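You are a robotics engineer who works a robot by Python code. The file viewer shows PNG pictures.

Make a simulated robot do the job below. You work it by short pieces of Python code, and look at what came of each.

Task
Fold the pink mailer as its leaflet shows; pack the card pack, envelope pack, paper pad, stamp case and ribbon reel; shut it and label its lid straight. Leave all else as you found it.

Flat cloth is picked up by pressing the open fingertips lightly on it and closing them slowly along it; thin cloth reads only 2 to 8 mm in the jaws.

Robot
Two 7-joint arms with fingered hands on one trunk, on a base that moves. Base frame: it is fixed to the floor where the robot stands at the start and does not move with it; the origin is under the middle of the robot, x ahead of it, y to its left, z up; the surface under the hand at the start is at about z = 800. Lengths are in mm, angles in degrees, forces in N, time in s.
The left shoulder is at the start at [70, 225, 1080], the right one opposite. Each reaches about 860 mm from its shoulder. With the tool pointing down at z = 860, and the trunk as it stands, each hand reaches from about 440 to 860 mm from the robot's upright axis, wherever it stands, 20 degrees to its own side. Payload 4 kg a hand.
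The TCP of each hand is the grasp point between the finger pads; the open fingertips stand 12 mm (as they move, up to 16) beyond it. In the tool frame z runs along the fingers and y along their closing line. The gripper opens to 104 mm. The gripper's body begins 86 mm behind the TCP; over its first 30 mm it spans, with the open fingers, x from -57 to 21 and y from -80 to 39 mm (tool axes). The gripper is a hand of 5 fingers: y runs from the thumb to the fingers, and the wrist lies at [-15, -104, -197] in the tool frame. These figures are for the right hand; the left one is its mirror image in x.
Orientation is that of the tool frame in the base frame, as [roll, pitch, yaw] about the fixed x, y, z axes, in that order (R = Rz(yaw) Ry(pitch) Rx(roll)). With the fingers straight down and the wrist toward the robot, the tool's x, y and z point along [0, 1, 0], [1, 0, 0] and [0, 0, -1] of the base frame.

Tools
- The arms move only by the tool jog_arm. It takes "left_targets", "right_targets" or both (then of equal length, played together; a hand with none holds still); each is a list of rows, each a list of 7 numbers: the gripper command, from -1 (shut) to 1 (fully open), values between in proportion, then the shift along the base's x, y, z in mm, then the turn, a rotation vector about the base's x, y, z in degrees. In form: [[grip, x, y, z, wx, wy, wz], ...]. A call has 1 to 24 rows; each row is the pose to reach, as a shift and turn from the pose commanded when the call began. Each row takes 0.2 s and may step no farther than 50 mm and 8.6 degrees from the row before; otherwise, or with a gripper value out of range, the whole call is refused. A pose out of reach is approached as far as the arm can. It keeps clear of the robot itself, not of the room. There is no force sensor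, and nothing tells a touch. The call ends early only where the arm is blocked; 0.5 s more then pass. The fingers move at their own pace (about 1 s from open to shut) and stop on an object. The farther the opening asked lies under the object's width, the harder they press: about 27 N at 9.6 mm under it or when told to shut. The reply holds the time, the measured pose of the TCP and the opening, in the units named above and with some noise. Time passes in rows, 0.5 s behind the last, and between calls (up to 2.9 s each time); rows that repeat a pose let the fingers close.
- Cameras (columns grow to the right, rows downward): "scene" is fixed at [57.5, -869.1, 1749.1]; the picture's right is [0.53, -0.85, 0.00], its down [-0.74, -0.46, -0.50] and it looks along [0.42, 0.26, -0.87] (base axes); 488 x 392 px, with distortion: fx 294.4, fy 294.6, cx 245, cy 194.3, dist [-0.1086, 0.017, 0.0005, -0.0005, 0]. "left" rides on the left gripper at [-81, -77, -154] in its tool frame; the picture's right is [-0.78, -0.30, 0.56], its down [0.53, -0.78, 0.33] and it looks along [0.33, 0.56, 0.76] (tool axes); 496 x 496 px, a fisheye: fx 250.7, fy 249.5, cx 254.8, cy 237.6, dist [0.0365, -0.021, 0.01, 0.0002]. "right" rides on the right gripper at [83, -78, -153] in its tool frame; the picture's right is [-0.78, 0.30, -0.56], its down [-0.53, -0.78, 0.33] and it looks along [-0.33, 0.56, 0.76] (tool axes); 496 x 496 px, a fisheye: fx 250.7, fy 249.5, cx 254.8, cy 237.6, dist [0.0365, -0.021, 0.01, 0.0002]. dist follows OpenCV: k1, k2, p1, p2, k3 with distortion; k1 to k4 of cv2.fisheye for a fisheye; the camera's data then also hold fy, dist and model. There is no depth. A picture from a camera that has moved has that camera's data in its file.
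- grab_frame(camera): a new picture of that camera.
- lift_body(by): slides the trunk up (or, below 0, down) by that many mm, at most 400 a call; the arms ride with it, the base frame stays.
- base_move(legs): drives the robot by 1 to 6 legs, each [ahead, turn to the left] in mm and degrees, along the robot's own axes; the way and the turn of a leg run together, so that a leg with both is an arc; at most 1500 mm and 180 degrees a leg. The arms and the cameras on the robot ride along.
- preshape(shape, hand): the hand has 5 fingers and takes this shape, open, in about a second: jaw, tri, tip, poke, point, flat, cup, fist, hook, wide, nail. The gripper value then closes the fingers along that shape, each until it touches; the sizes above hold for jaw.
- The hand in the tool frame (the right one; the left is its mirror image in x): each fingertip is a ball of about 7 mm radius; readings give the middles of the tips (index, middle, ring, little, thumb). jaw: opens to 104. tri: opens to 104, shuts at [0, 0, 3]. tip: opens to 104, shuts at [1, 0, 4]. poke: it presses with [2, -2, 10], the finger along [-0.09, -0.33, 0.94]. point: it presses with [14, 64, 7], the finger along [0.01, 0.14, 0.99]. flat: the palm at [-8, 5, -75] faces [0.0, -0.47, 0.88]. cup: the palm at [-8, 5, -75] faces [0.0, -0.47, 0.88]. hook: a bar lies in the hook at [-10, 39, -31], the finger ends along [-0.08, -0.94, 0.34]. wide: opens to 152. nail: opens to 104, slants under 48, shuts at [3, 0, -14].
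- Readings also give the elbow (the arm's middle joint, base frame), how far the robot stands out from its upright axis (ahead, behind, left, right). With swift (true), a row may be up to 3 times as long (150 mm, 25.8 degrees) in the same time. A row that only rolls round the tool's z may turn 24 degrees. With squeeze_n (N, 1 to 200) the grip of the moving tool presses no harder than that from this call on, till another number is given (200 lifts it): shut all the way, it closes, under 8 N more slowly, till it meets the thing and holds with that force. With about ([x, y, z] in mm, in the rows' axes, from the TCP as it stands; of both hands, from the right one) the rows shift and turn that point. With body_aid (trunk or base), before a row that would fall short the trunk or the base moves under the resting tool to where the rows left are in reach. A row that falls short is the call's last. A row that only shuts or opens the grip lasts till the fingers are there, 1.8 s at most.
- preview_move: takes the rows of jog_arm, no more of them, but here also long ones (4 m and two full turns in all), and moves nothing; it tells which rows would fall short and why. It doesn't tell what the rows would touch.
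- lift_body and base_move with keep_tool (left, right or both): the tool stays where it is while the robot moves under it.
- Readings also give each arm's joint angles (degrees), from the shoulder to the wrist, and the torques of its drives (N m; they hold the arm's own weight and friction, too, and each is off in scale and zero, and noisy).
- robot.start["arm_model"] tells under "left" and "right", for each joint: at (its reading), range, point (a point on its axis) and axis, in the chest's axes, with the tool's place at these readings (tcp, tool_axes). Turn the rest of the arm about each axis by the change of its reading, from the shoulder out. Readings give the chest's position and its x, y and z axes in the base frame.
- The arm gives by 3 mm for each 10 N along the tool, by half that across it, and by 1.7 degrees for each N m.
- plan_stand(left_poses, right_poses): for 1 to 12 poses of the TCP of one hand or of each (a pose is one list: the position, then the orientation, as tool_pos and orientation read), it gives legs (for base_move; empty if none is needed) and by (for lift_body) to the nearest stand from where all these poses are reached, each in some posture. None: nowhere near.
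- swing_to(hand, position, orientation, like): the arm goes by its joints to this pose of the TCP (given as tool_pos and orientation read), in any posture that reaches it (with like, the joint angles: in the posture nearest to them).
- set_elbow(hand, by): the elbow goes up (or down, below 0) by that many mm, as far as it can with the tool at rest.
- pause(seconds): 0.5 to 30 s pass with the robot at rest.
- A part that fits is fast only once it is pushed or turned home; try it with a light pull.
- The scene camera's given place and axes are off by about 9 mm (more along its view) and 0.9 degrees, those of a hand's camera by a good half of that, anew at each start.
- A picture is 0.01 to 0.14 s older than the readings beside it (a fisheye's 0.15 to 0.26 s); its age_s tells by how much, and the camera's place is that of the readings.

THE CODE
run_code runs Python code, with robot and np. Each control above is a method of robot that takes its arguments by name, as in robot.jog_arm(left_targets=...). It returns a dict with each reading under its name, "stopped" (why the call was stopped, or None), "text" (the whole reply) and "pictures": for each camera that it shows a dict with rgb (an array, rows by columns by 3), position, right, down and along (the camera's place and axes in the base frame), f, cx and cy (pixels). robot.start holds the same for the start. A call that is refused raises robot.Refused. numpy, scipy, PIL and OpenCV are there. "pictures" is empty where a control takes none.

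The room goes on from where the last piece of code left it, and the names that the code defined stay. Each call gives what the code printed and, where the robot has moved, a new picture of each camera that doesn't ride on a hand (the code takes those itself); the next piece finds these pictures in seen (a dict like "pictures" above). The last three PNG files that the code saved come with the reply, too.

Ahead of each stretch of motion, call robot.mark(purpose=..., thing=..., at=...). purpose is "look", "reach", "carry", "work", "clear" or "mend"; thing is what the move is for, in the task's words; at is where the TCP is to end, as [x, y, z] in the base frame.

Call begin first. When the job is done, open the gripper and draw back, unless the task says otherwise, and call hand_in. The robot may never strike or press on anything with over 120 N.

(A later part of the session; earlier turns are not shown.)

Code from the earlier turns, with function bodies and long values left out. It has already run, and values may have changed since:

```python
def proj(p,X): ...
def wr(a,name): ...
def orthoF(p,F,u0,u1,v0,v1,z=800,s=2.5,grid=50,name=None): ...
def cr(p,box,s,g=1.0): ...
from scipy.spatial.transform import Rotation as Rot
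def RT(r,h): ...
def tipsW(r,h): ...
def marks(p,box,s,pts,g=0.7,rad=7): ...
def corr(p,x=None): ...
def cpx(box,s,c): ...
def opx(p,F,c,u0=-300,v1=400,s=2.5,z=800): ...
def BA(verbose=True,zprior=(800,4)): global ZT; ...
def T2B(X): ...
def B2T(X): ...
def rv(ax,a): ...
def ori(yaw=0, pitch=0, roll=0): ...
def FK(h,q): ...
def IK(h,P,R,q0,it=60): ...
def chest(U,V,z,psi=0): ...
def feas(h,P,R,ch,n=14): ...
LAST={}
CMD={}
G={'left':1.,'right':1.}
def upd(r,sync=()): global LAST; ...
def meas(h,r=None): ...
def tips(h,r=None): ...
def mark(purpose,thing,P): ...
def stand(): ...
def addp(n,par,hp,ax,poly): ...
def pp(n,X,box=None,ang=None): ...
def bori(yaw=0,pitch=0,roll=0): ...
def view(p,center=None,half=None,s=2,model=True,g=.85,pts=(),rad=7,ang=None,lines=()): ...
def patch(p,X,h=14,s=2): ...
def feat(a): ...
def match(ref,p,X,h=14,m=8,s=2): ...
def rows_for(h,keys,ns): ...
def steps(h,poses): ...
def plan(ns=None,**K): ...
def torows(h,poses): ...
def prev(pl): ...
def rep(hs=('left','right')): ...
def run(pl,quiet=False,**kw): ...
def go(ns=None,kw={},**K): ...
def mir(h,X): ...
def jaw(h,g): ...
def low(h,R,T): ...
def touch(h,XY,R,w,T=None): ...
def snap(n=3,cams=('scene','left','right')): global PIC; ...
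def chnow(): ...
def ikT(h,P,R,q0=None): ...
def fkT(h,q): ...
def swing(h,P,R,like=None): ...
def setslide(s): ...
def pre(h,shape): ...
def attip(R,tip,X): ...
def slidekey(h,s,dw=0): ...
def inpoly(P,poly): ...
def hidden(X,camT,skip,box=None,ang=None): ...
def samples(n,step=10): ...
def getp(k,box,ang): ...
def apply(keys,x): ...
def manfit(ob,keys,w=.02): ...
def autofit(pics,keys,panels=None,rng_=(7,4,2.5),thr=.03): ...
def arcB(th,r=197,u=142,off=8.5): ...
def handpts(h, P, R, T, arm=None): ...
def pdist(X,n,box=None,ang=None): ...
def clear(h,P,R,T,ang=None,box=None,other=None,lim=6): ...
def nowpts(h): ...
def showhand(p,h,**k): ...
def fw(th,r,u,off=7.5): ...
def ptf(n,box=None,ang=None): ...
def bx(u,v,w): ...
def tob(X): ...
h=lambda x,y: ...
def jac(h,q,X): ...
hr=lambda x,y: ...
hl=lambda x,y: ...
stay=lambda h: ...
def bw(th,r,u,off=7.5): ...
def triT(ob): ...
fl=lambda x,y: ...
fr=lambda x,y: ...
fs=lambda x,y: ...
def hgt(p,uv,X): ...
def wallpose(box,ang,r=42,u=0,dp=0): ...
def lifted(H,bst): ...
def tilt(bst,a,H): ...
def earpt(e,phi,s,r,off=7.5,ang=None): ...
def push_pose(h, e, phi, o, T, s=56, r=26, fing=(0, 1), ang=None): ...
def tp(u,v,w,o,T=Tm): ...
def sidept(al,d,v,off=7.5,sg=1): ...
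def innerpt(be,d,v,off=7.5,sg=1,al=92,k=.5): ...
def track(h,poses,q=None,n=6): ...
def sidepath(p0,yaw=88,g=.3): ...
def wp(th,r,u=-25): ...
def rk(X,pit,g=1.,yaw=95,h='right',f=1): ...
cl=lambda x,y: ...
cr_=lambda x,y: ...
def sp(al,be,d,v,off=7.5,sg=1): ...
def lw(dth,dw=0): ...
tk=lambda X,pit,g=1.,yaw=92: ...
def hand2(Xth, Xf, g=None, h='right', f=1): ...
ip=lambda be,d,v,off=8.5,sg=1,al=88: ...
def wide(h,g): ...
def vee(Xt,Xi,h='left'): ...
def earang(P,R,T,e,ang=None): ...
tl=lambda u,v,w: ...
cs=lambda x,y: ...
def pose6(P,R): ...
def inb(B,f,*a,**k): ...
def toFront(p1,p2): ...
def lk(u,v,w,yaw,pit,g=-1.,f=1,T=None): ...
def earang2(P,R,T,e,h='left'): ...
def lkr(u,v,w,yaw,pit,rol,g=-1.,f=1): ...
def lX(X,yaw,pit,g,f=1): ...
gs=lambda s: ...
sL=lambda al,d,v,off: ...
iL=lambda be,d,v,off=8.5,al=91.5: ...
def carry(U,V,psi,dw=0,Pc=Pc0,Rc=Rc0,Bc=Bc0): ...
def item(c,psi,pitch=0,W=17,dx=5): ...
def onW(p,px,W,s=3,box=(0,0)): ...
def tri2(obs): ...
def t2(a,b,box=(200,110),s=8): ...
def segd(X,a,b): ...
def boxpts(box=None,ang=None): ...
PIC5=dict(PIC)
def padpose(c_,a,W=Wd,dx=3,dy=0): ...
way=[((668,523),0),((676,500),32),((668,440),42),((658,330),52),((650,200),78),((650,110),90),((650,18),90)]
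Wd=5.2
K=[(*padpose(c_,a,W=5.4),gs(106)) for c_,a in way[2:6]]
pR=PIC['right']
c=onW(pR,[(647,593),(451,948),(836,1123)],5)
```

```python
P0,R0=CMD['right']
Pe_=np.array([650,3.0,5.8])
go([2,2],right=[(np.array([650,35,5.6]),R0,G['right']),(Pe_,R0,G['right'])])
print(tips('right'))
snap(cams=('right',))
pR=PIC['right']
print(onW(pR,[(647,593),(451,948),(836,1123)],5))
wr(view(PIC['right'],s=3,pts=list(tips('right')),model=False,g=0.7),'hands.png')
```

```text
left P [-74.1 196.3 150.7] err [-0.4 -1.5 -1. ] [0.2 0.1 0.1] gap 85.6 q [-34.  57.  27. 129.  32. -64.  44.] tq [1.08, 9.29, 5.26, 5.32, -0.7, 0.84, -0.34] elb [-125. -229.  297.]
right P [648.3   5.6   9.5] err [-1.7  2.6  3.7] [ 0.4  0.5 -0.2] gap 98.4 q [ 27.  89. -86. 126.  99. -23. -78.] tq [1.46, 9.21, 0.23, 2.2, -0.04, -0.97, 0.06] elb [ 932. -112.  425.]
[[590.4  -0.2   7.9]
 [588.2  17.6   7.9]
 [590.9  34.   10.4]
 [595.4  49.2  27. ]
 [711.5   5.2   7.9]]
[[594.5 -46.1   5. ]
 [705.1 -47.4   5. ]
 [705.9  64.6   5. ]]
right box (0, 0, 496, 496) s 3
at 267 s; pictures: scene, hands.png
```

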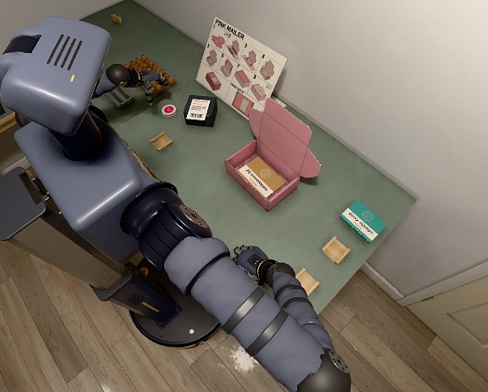

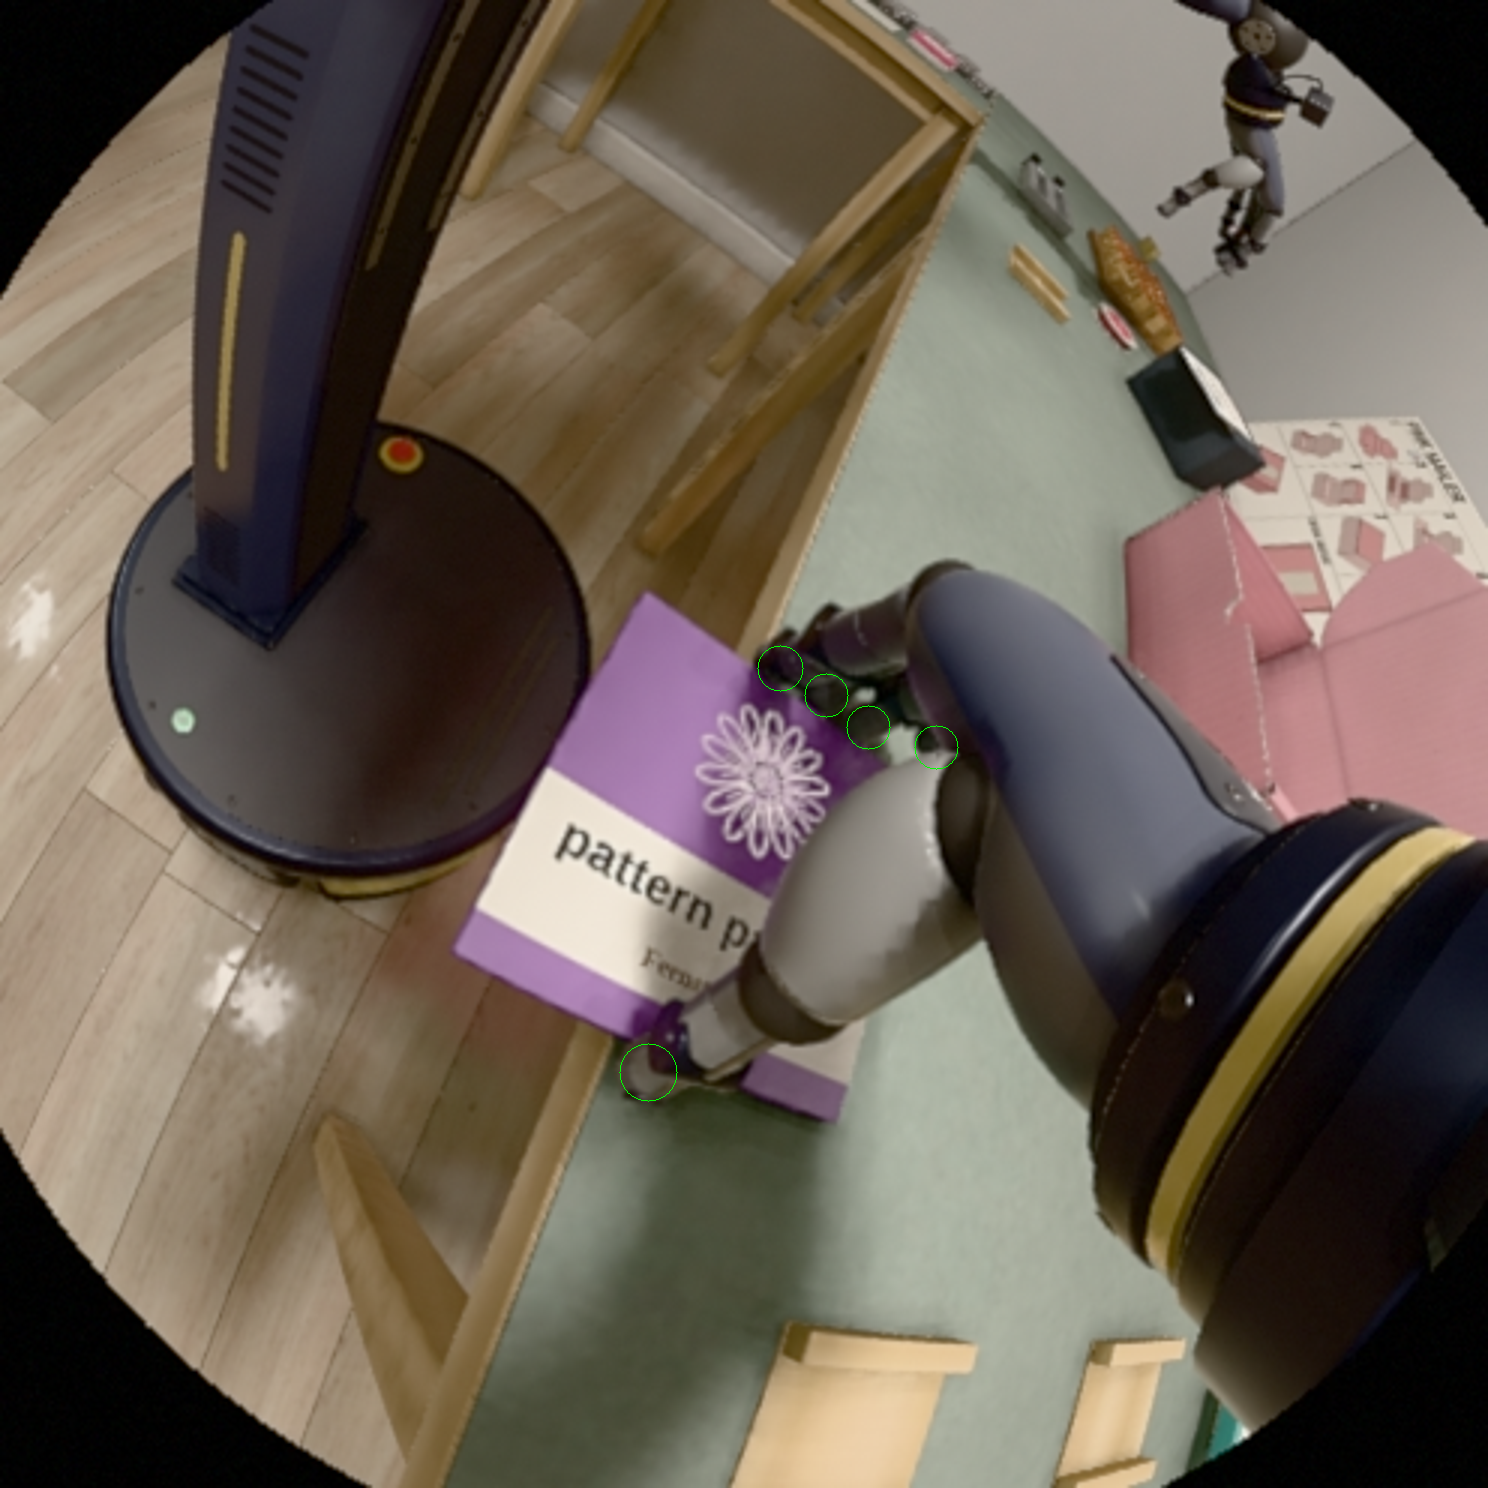

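```python
print(onW(pR,[(603,1047),(560,1160),(790,610)],0))
Rg=rv([1,0,0],3)@ori(89.3,1.0,0)
Pg=np.array([651.0,-33.5,1.0])
mark('reach','paper pad',Pg)
go([1],right=[(Pe_,R0,gs(143))])
pl=plan([2,1],right=[(np.array([651,-31,8.]),Rg,gs(143)),(Pg,Rg,gs(143))])
prev(pl); run(pl)
print(tips('right'))
snap(cams=('right',))
wr(view(PIC['right'],s=3,pts=list(tips('right')),model=False,g=0.7),'hands.png')
```

```text
[[709.3  -4.4   0. ]
 [738.3  -4.1   0. ]
 [560.7  -1.2   0. ]]
left P [-73.7 196.4 151. ] err [-0.  -1.4 -0.7] [ 0.1  0.1 -0. ] gap 85.6 q [-34.  57.  27. 129.  32. -64.  44.] tq [1.19, 8.65, 5.2, 5.25, -0.74, 0.82, -0.34] elb [-125. -229.  297.]
right P [649.4   2.2   6.7] err [-0.6 -0.8  0.9] [-0.1  0.1 -0.1] gap 130.4 q [ 27.  88. -86. 126.  98. -24. -78.] tq [3.91, 9.44, 2.68, 3.63, 0.3, 0.07, 0.0] elb [ 934. -110.  424.]
3 rows: every row is in reach
right fingertips at the last pose, as now bent (base frame): [[246.0, -667.0, 808.0], [263.0, -670.0, 808.0], [279.0, -675.0, 813.0], [292.0, -683.0, 834.0], [213.0, -807.0, 807.0]]
left P [-72.7 197.  149.9] err [ 0.9 -0.8 -1.8] [ 0.  -0.1 -0. ] gap 85.6 q [-34.  57.  27. 129.  32. -64.  44.] tq [1.35, 8.81, 5.0, 5.16, -0.73, 0.79, -0.33] elb [-125. -229.  297.]
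right P [648.8 -32.8   1.5] err [-2.2  0.7  0.5] [0.  0.1 0.2] gap 130.3 q [ 22.  91. -90. 129.  96. -13. -83.] tq [1.95, 10.83, 1.66, 3.64, 0.26, 0.03, -0.07] elb [ 934. -119.  437.]
[[578.1 -38.6   7.7]
 [577.  -21.    7.8]
 [577.1  -4.6  12.1]
 [582.4  10.9  32.7]
 [722.4 -33.9   6.1]]
right box (0, 0, 496, 496) s 3
at 269 s; pictures: scene, hands.png
```

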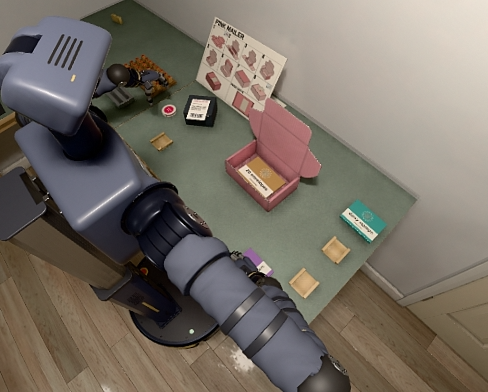

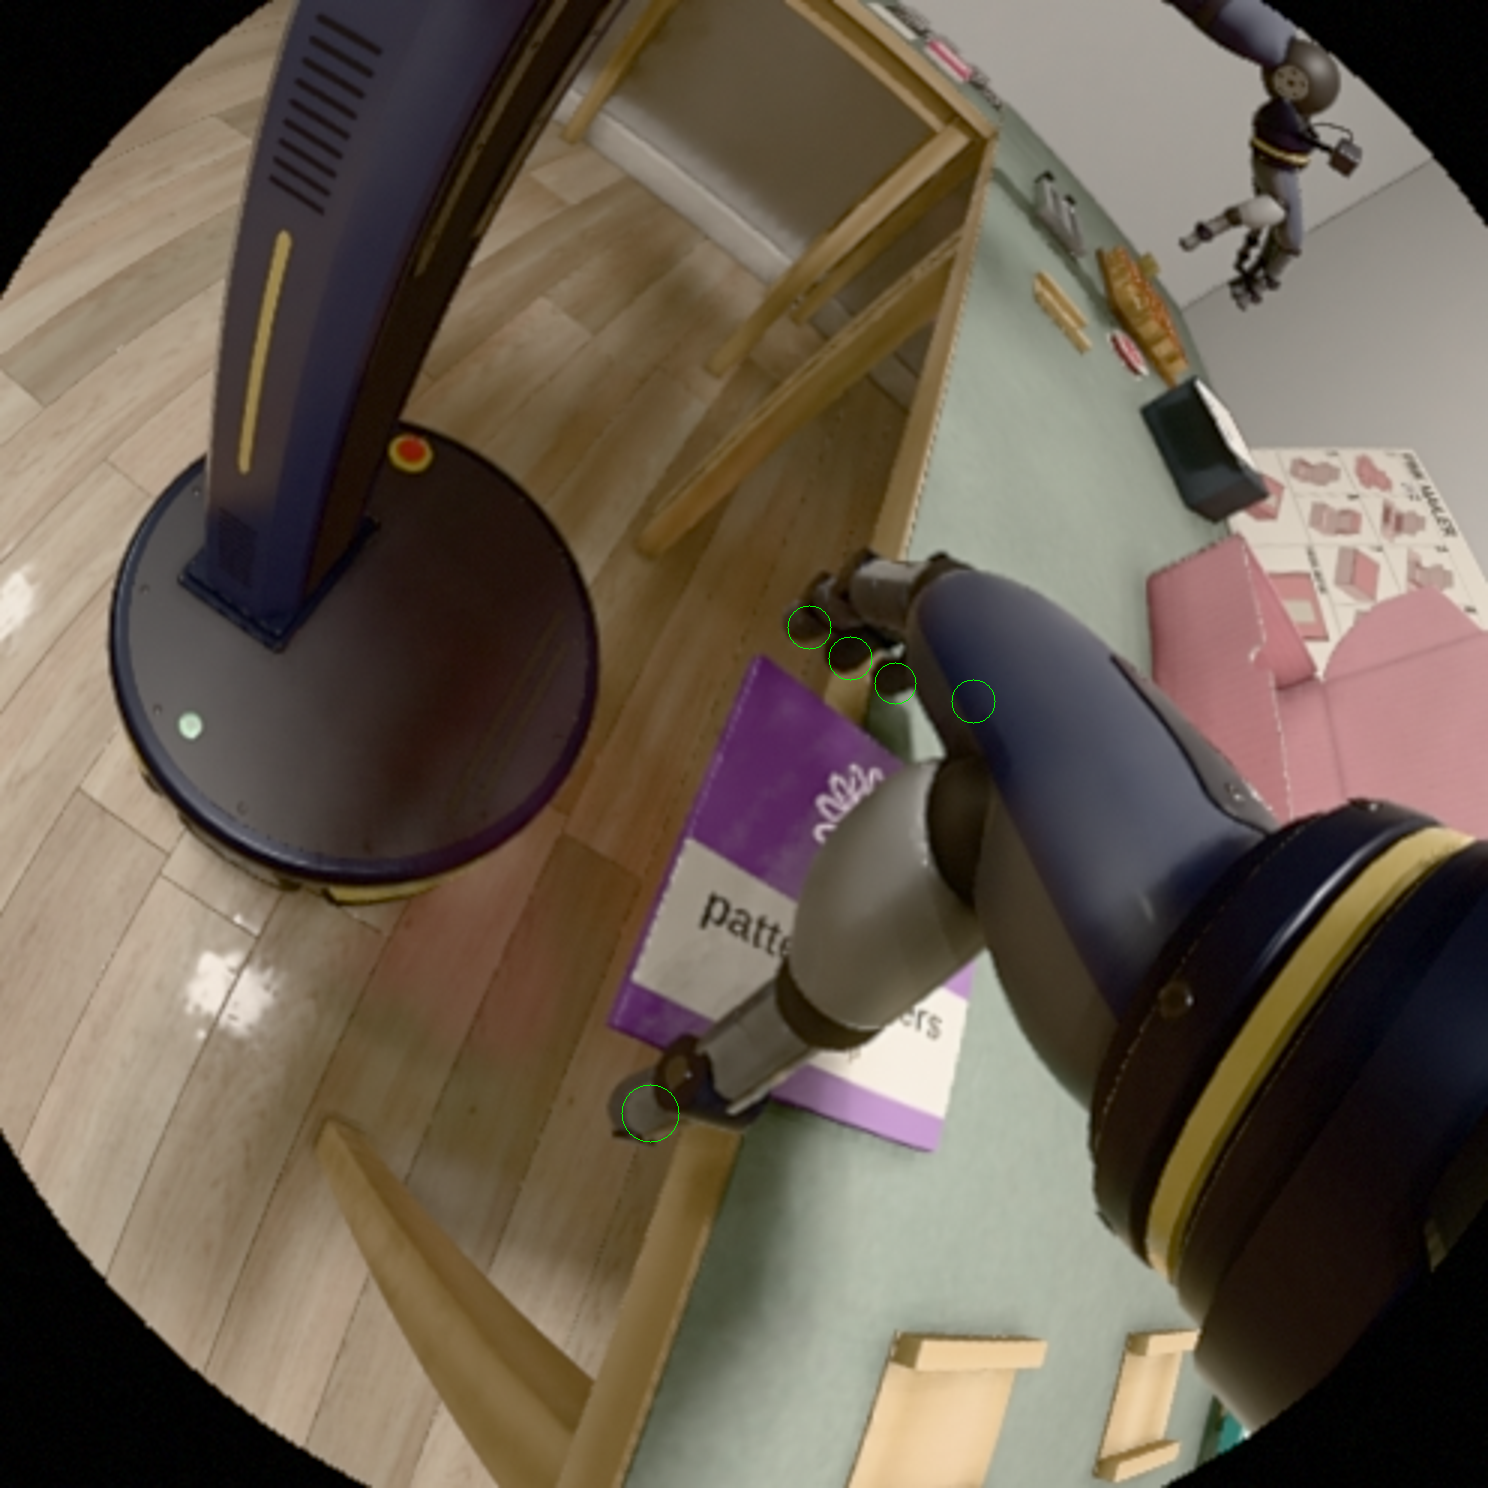

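```python
print(onW(PIC['right'],[(762,655),(617,1026),(935,1150)],5))
Pg2=Pg+[0.8,0,-0.8]
go([1,1],kw={'squeeze_n':14},right=[(Pg2,Rg,gs(135)),(Pg2,Rg,gs(106))])
print(tips('right'),LAST['right_fingertips'])
snap(cams=('right','scene'))
wr(view(PIC['right'],s=3,pts=list(tips('right')),model=False,g=0.7),'hands.png')
```

```text
[[596.3 -48.7   5. ]
 [707.1 -48.6   5. ]
 [706.9  61.9   5. ]]
left P [-74.1 195.3 150.9] err [-0.5 -2.5 -0.8] [ 0.  -0.1 -0. ] gap 85.6 q [-34.  57.  27. 129.  32. -64.  44.] tq [1.17, 9.3, 5.02, 5.33, -0.7, 0.82, -0.34] elb [-125. -229.  297.]
right P [650.5 -34.5   1.6] err [-1.3 -1.   1.4] [0.  0.2 0.2] gap 105.6 q [ 22.  91. -90. 129.  98. -14. -86.] tq [3.27, 10.3, 2.63, 3.42, 0.18, 0.4, -0.04] elb [ 931. -119.  438.]
[[605.5 -40.   -5.1]
 [593.4 -23.2  -1. ]
 [586.8  -5.6   6.6]
 [598.4   7.9  22.3]
 [708.  -35.9  -0.7]] [[6.2, 44.8, 7.3], [-10.7, 57.1, 4.4], [-28.6, 64.0, -2.2], [-43.0, 52.8, -17.4], [1.0, -57.6, 1.0]]
right box (0, 0, 496, 496) s 3
at 271 s; pictures: scene, hands.png
```

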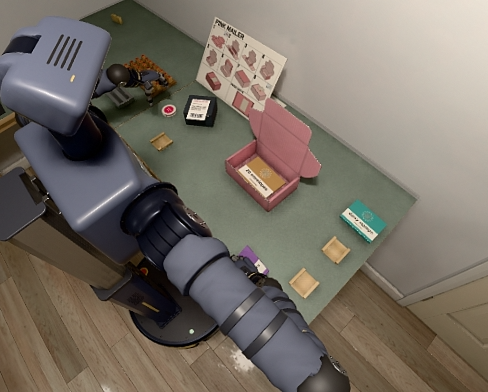

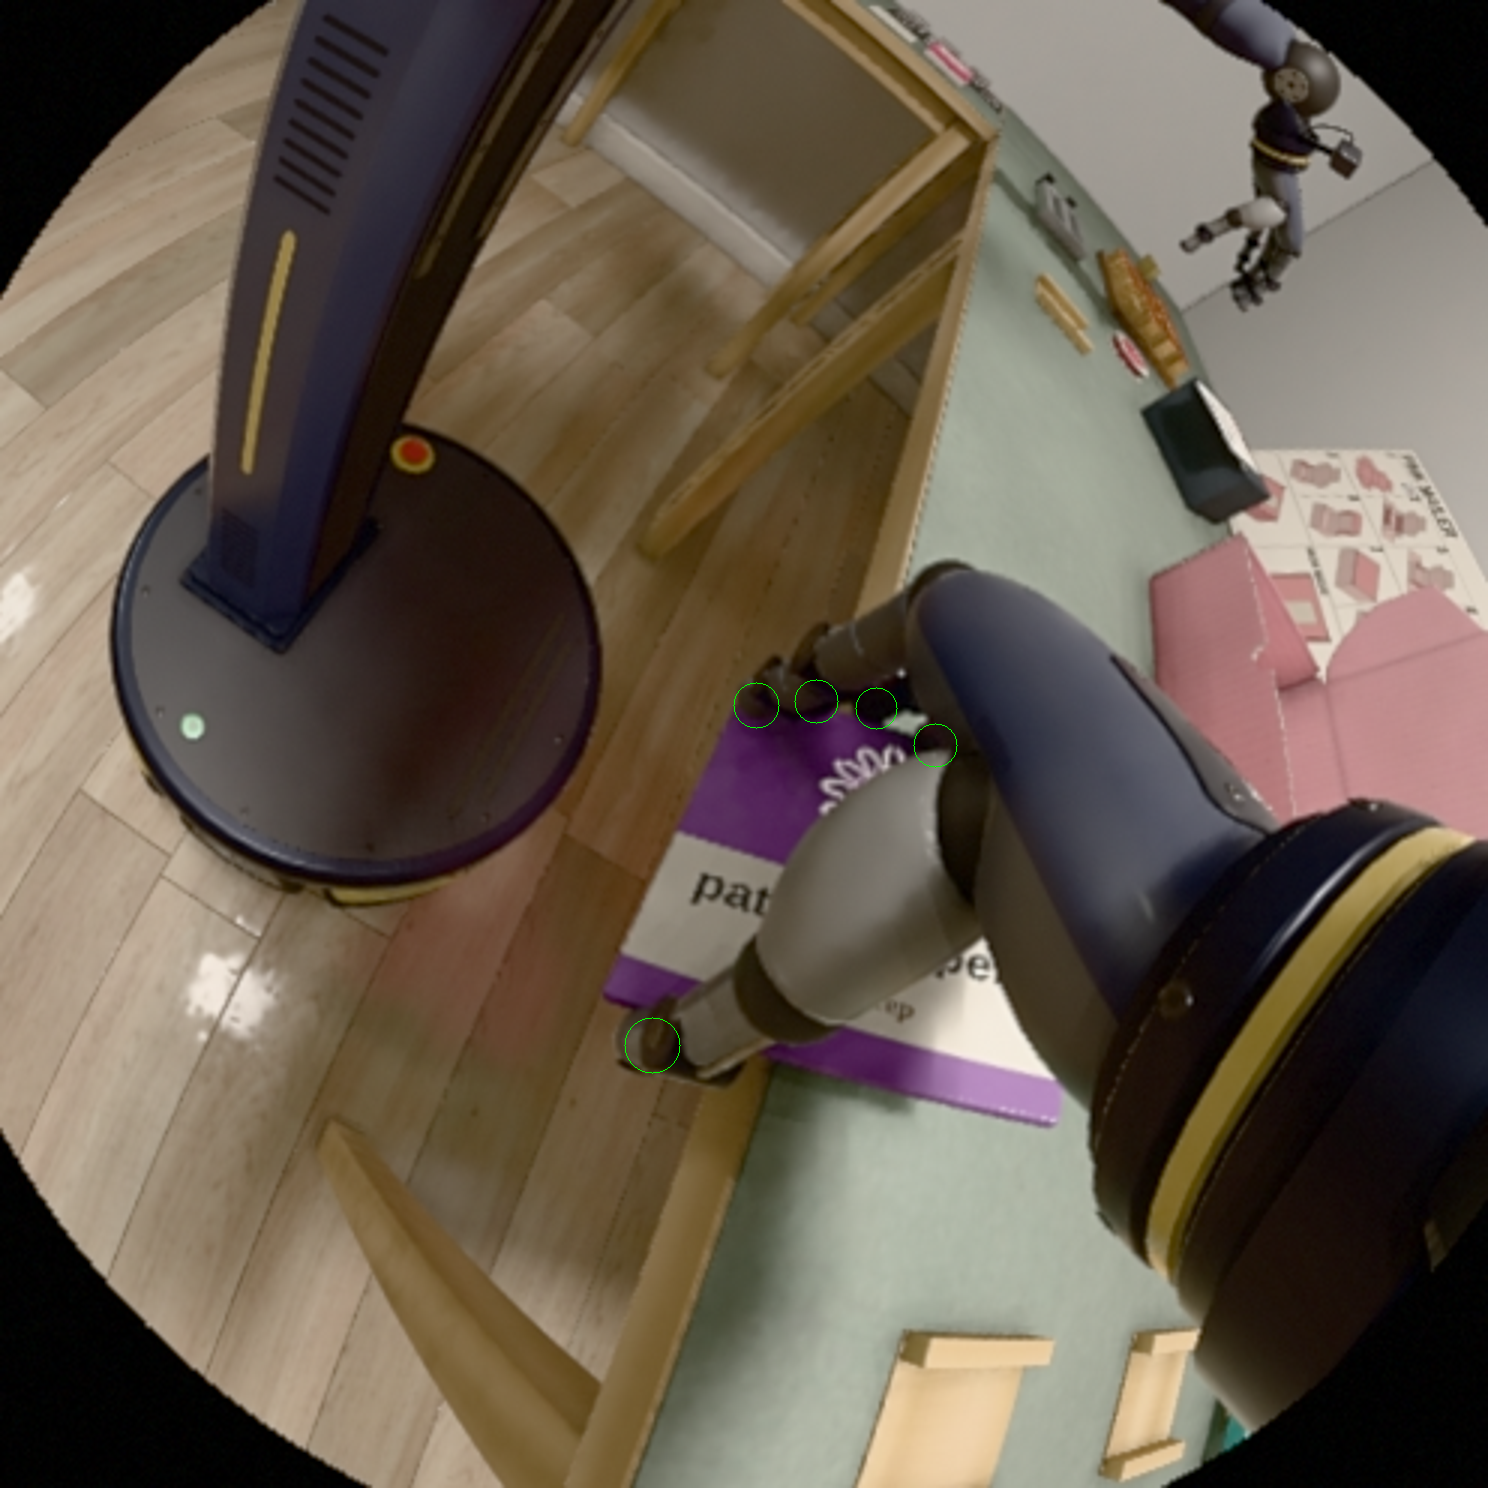

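```python
pR=PIC['right']
a=view(pR,center=tips('right')[1],half=45,s=11,model=False,g=0.5,pts=list(tips('right')))
b=view(pR,center=tips('right')[4],half=45,s=11,model=False,g=0.5,pts=list(tips('right')))
wr(np.hstack([a,b]),'a.png')
wr(view(PIC['scene'],center=np.array([650,30,10.]),half=35,s=16,model=False),'b.png')
wr(view(pR,center=np.array([650,-10,0.]),half=100,s=8,model=False,g=0.6),'c.png')
```

```text
right box (226, 188, 316, 278) s 11
right box (171, 303, 261, 393) s 11
scene box (218, 230, 288, 300) s 16
right box (166, 193, 366, 393) s 8
at 271 s; pictures: a.png, b.png, c.png
```

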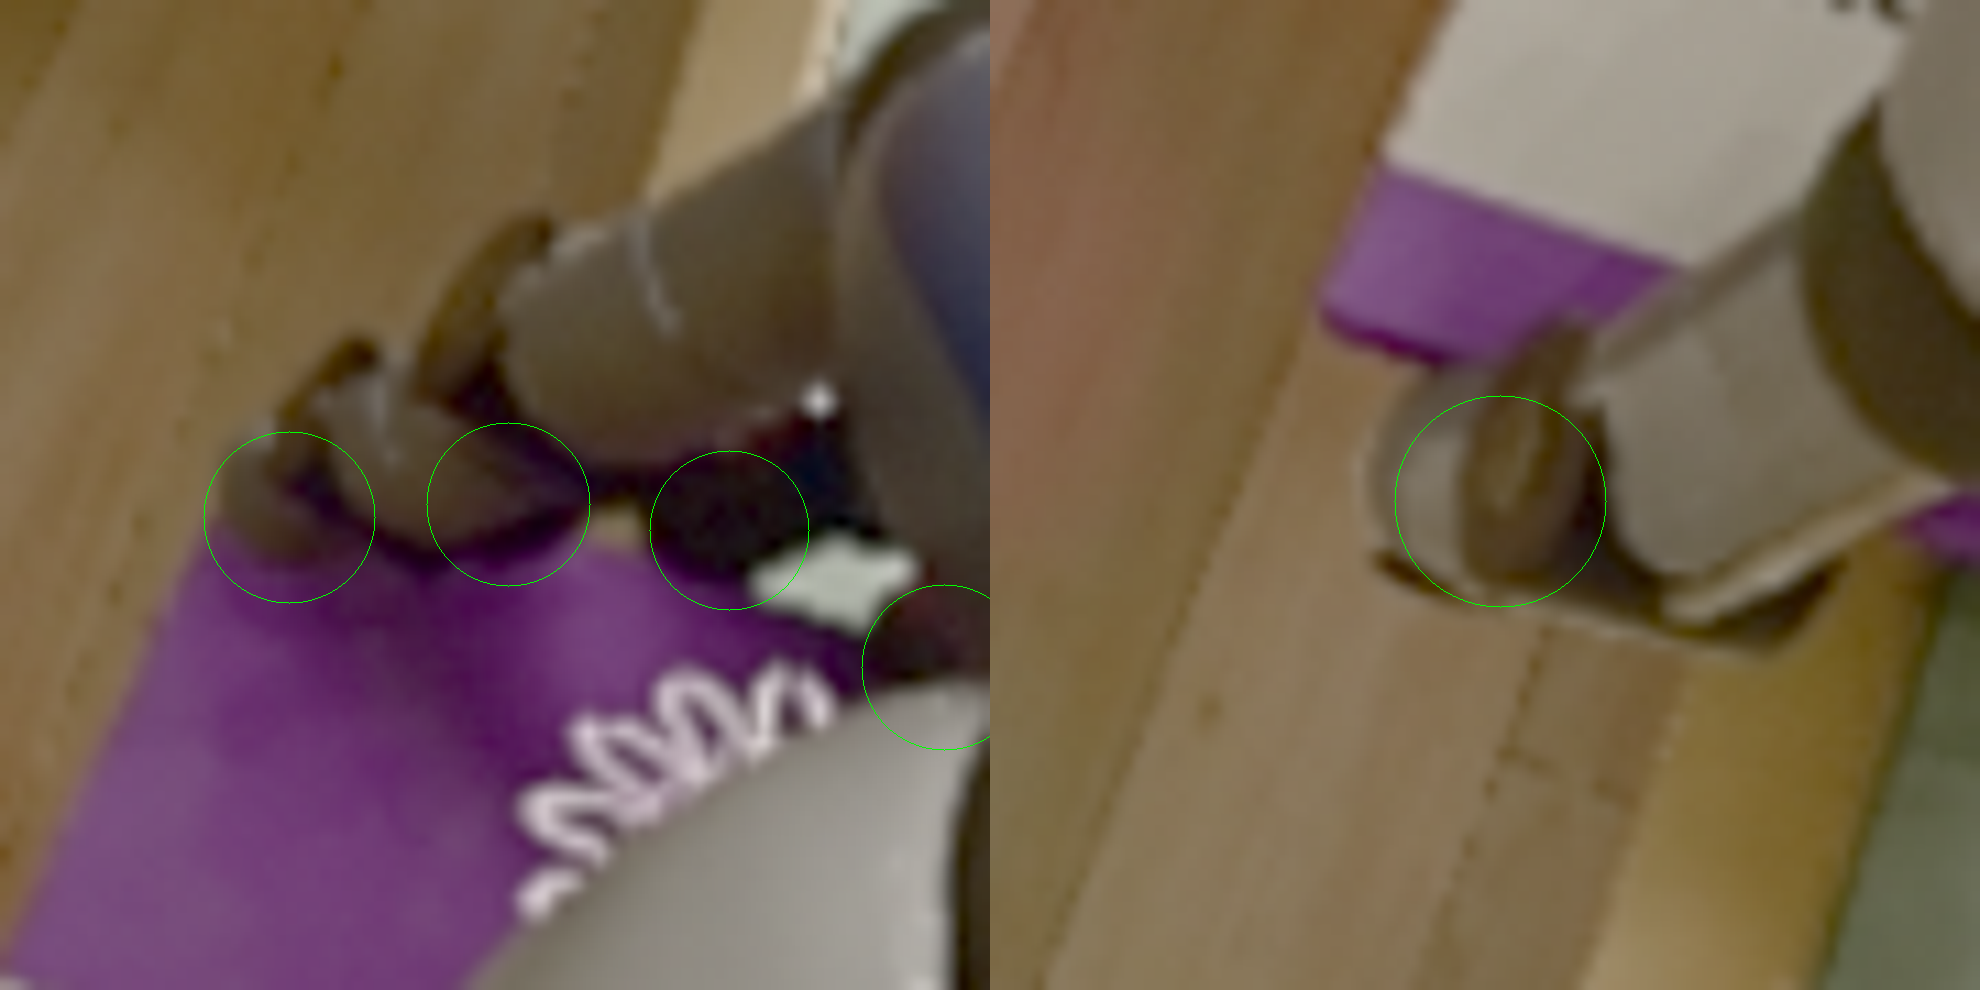

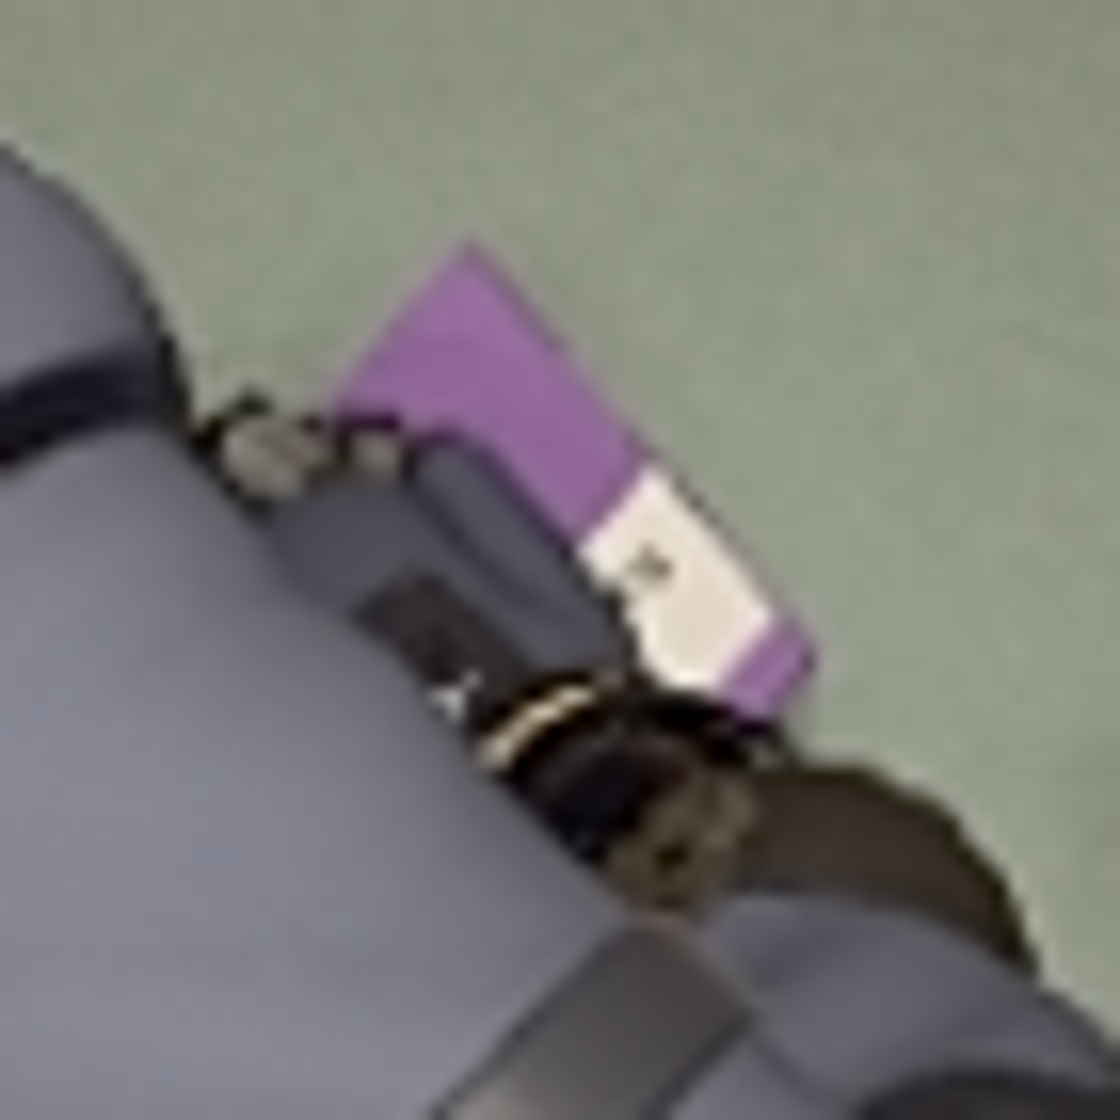

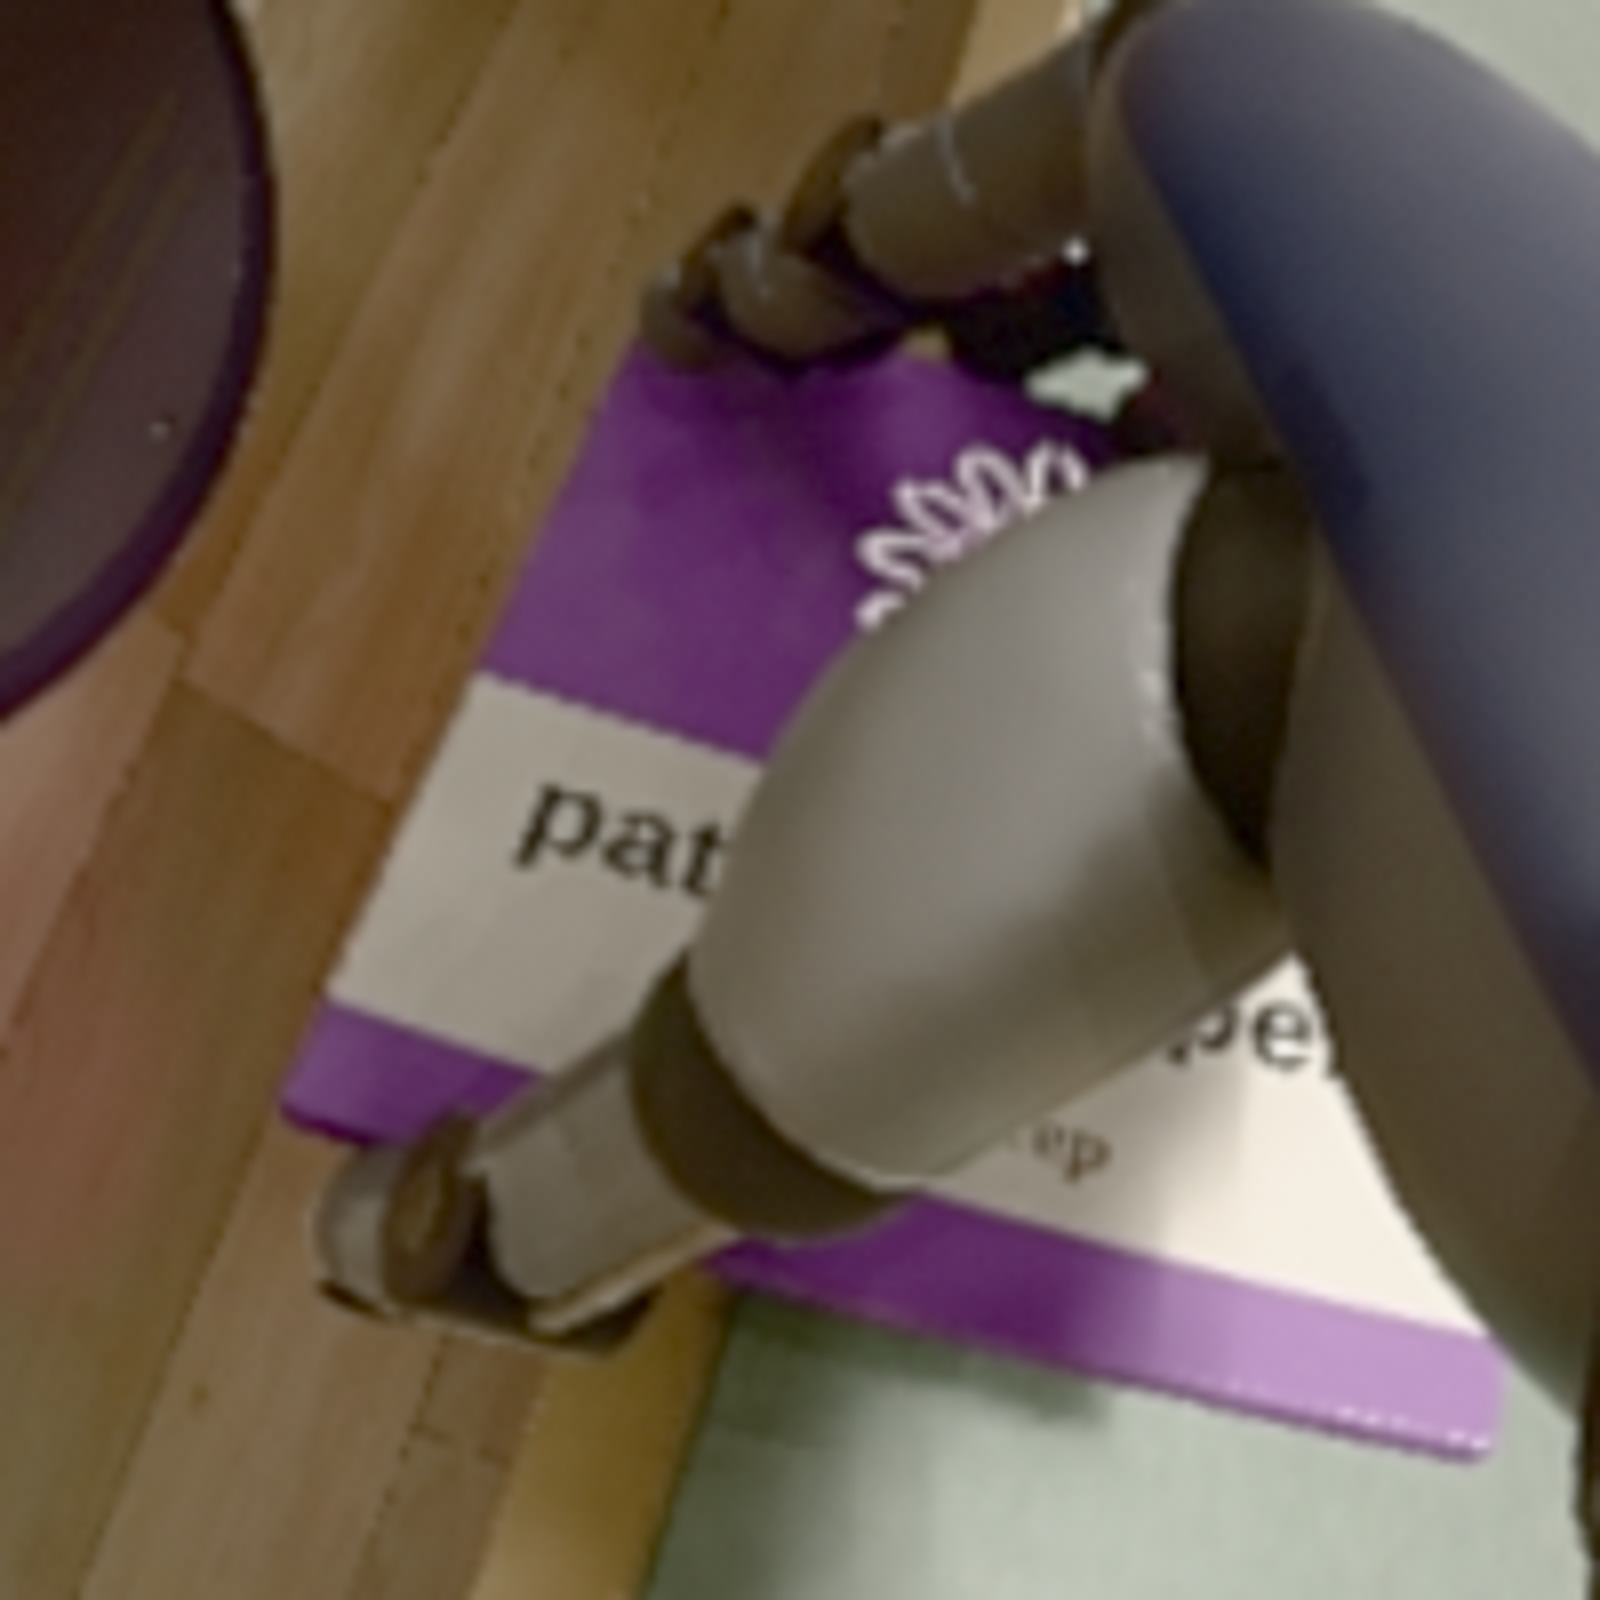

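```python
from scipy.optimize import least_squares
S=PIC['scene']
def padc(x,s=111):
    R=Rot.from_rotvec(np.radians(x[3:6])).as_matrix()
    return lambda a,b,c=0: x[:3]+R@np.array([a,b,c])
ob=[(pR,(55.5,-55.5),cpx((166,193),8,(284,1095))),(pR,(55.5,55.5),cpx((166,193),8,(1487,1443))),(S,(-55.5,55.5),cpx((218,230),16,(468,235))),(S,(55.5,55.5),cpx((218,230),16,(822,660)))]
# band edges (fractions from the untilted picture)
c0=onW(PIC5['right'],[(597,655),(434,960),(512,812),(447,926)],5); L=np.linalg.norm(c0[0]-c0[1]); f1=np.linalg.norm(c0[2]-c0[1])/L; f2=np.linalg.norm(c0[3]-c0[1])/L; print(f1,f2)
ob+=[(pR,(55.5-111*f1,-55.5),cpx((166,193),8,(478,674))),(pR,(55.5-111*f2,-55.5),cpx((166,193),8,(326,997)))]
def res(x):
    f=padc(x); return np.concatenate([np.ravel(proj(corr(p),T2B(f(*ab))))-np.ravel(uv) for p,ab,uv in ob])
r=least_squares(res,np.array([648,5,8,20,0,0.]))
print(r.x,np.round(r.fun,1))
f=padc(r.x)
for ab in [(-55.5,-55.5),(55.5,-55.5),(55.5,55.5),(-55.5,55.5)]: print(f(*ab))
Rp_=Rot.from_rotvec(np.radians(r.x[3:6])).as_matrix()
for t in tips('right'): print(Rp_.T@(t-r.x[:3]))
```

```text
0.44140424770417147 0.09175107969091624
[646.2   1.3  18.7  32.7 -10.2  -3.6] [ 0.1 -0.2 -0.1  0.3 -0.3  0.7 -0.8 -0.4 -0.1  0.1  0.3  0.1]
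[591.1 -39.3 -19.7]
[700.2 -51.3  -3. ]
[701.2  42.   57.1]
[592.2  54.   40.4]
[-39.1 -48.    9.8]
[-52.2 -31.8   6.4]
[-59.4 -12.9   4.7]
[-47.1   7.1   8.3]
[ 61.9 -41.2  -7.7]
at 271 s; pictures: none, as the robot has not moved
```

```python
mark('mend','paper pad',Pg2+[0,8,17])
g=G['right']
go([2,2,2],right=[(Pg2+[0,3.5,6],Rg,g),(Pg2+[0,6.5,12],Rg,g),(Pg2+[0,8.5,17],Rg,g)])
print(tips('right'),LAST['right_fingertips'])
snap(cams=('right','scene'))
wr(view(PIC['right'],s=3,pts=list(tips('right')),model=False,g=0.7),'hands.png')
wr(view(PIC['scene'],center=np.array([650,30,10.]),half=35,s=16,model=False),'b.png')
```

```text
left P [-74.  195.7 150.8] err [-0.4 -2.1 -0.9] [ 0.  -0.1 -0. ] gap 85.6 q [-34.  57.  27. 129.  32. -64.  44.] tq [1.41, 8.85, 5.21, 5.09, -0.69, 0.82, -0.32] elb [-125. -229.  297.]
right P [649.8 -23.7  15.8] err [-2.   1.3 -1.4] [-0.2 -0.  -0. ] gap 94.8 q [ 23.  93. -89. 131.  98. -16. -83.] tq [2.53, 10.48, 2.25, 4.2, 0.22, 0.05, -0.02] elb [ 934. -124.  446.]
[[606.3 -28.6  10.8]
 [591.7 -12.   13.6]
 [591.1   3.7  18.5]
 [605.3  17.5  32.9]
 [707.  -26.6  11.9]] [[5.7, 43.4, 5.5], [-10.9, 58.2, 3.8], [-26.8, 59.1, -0.4], [-41.5, 45.3, -14.3], [2.4, -57.3, 2.8]]
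right box (0, 0, 496, 496) s 3
scene box (218, 230, 288, 300) s 16
at 272 s; pictures: scene, hands.png, b.png
```

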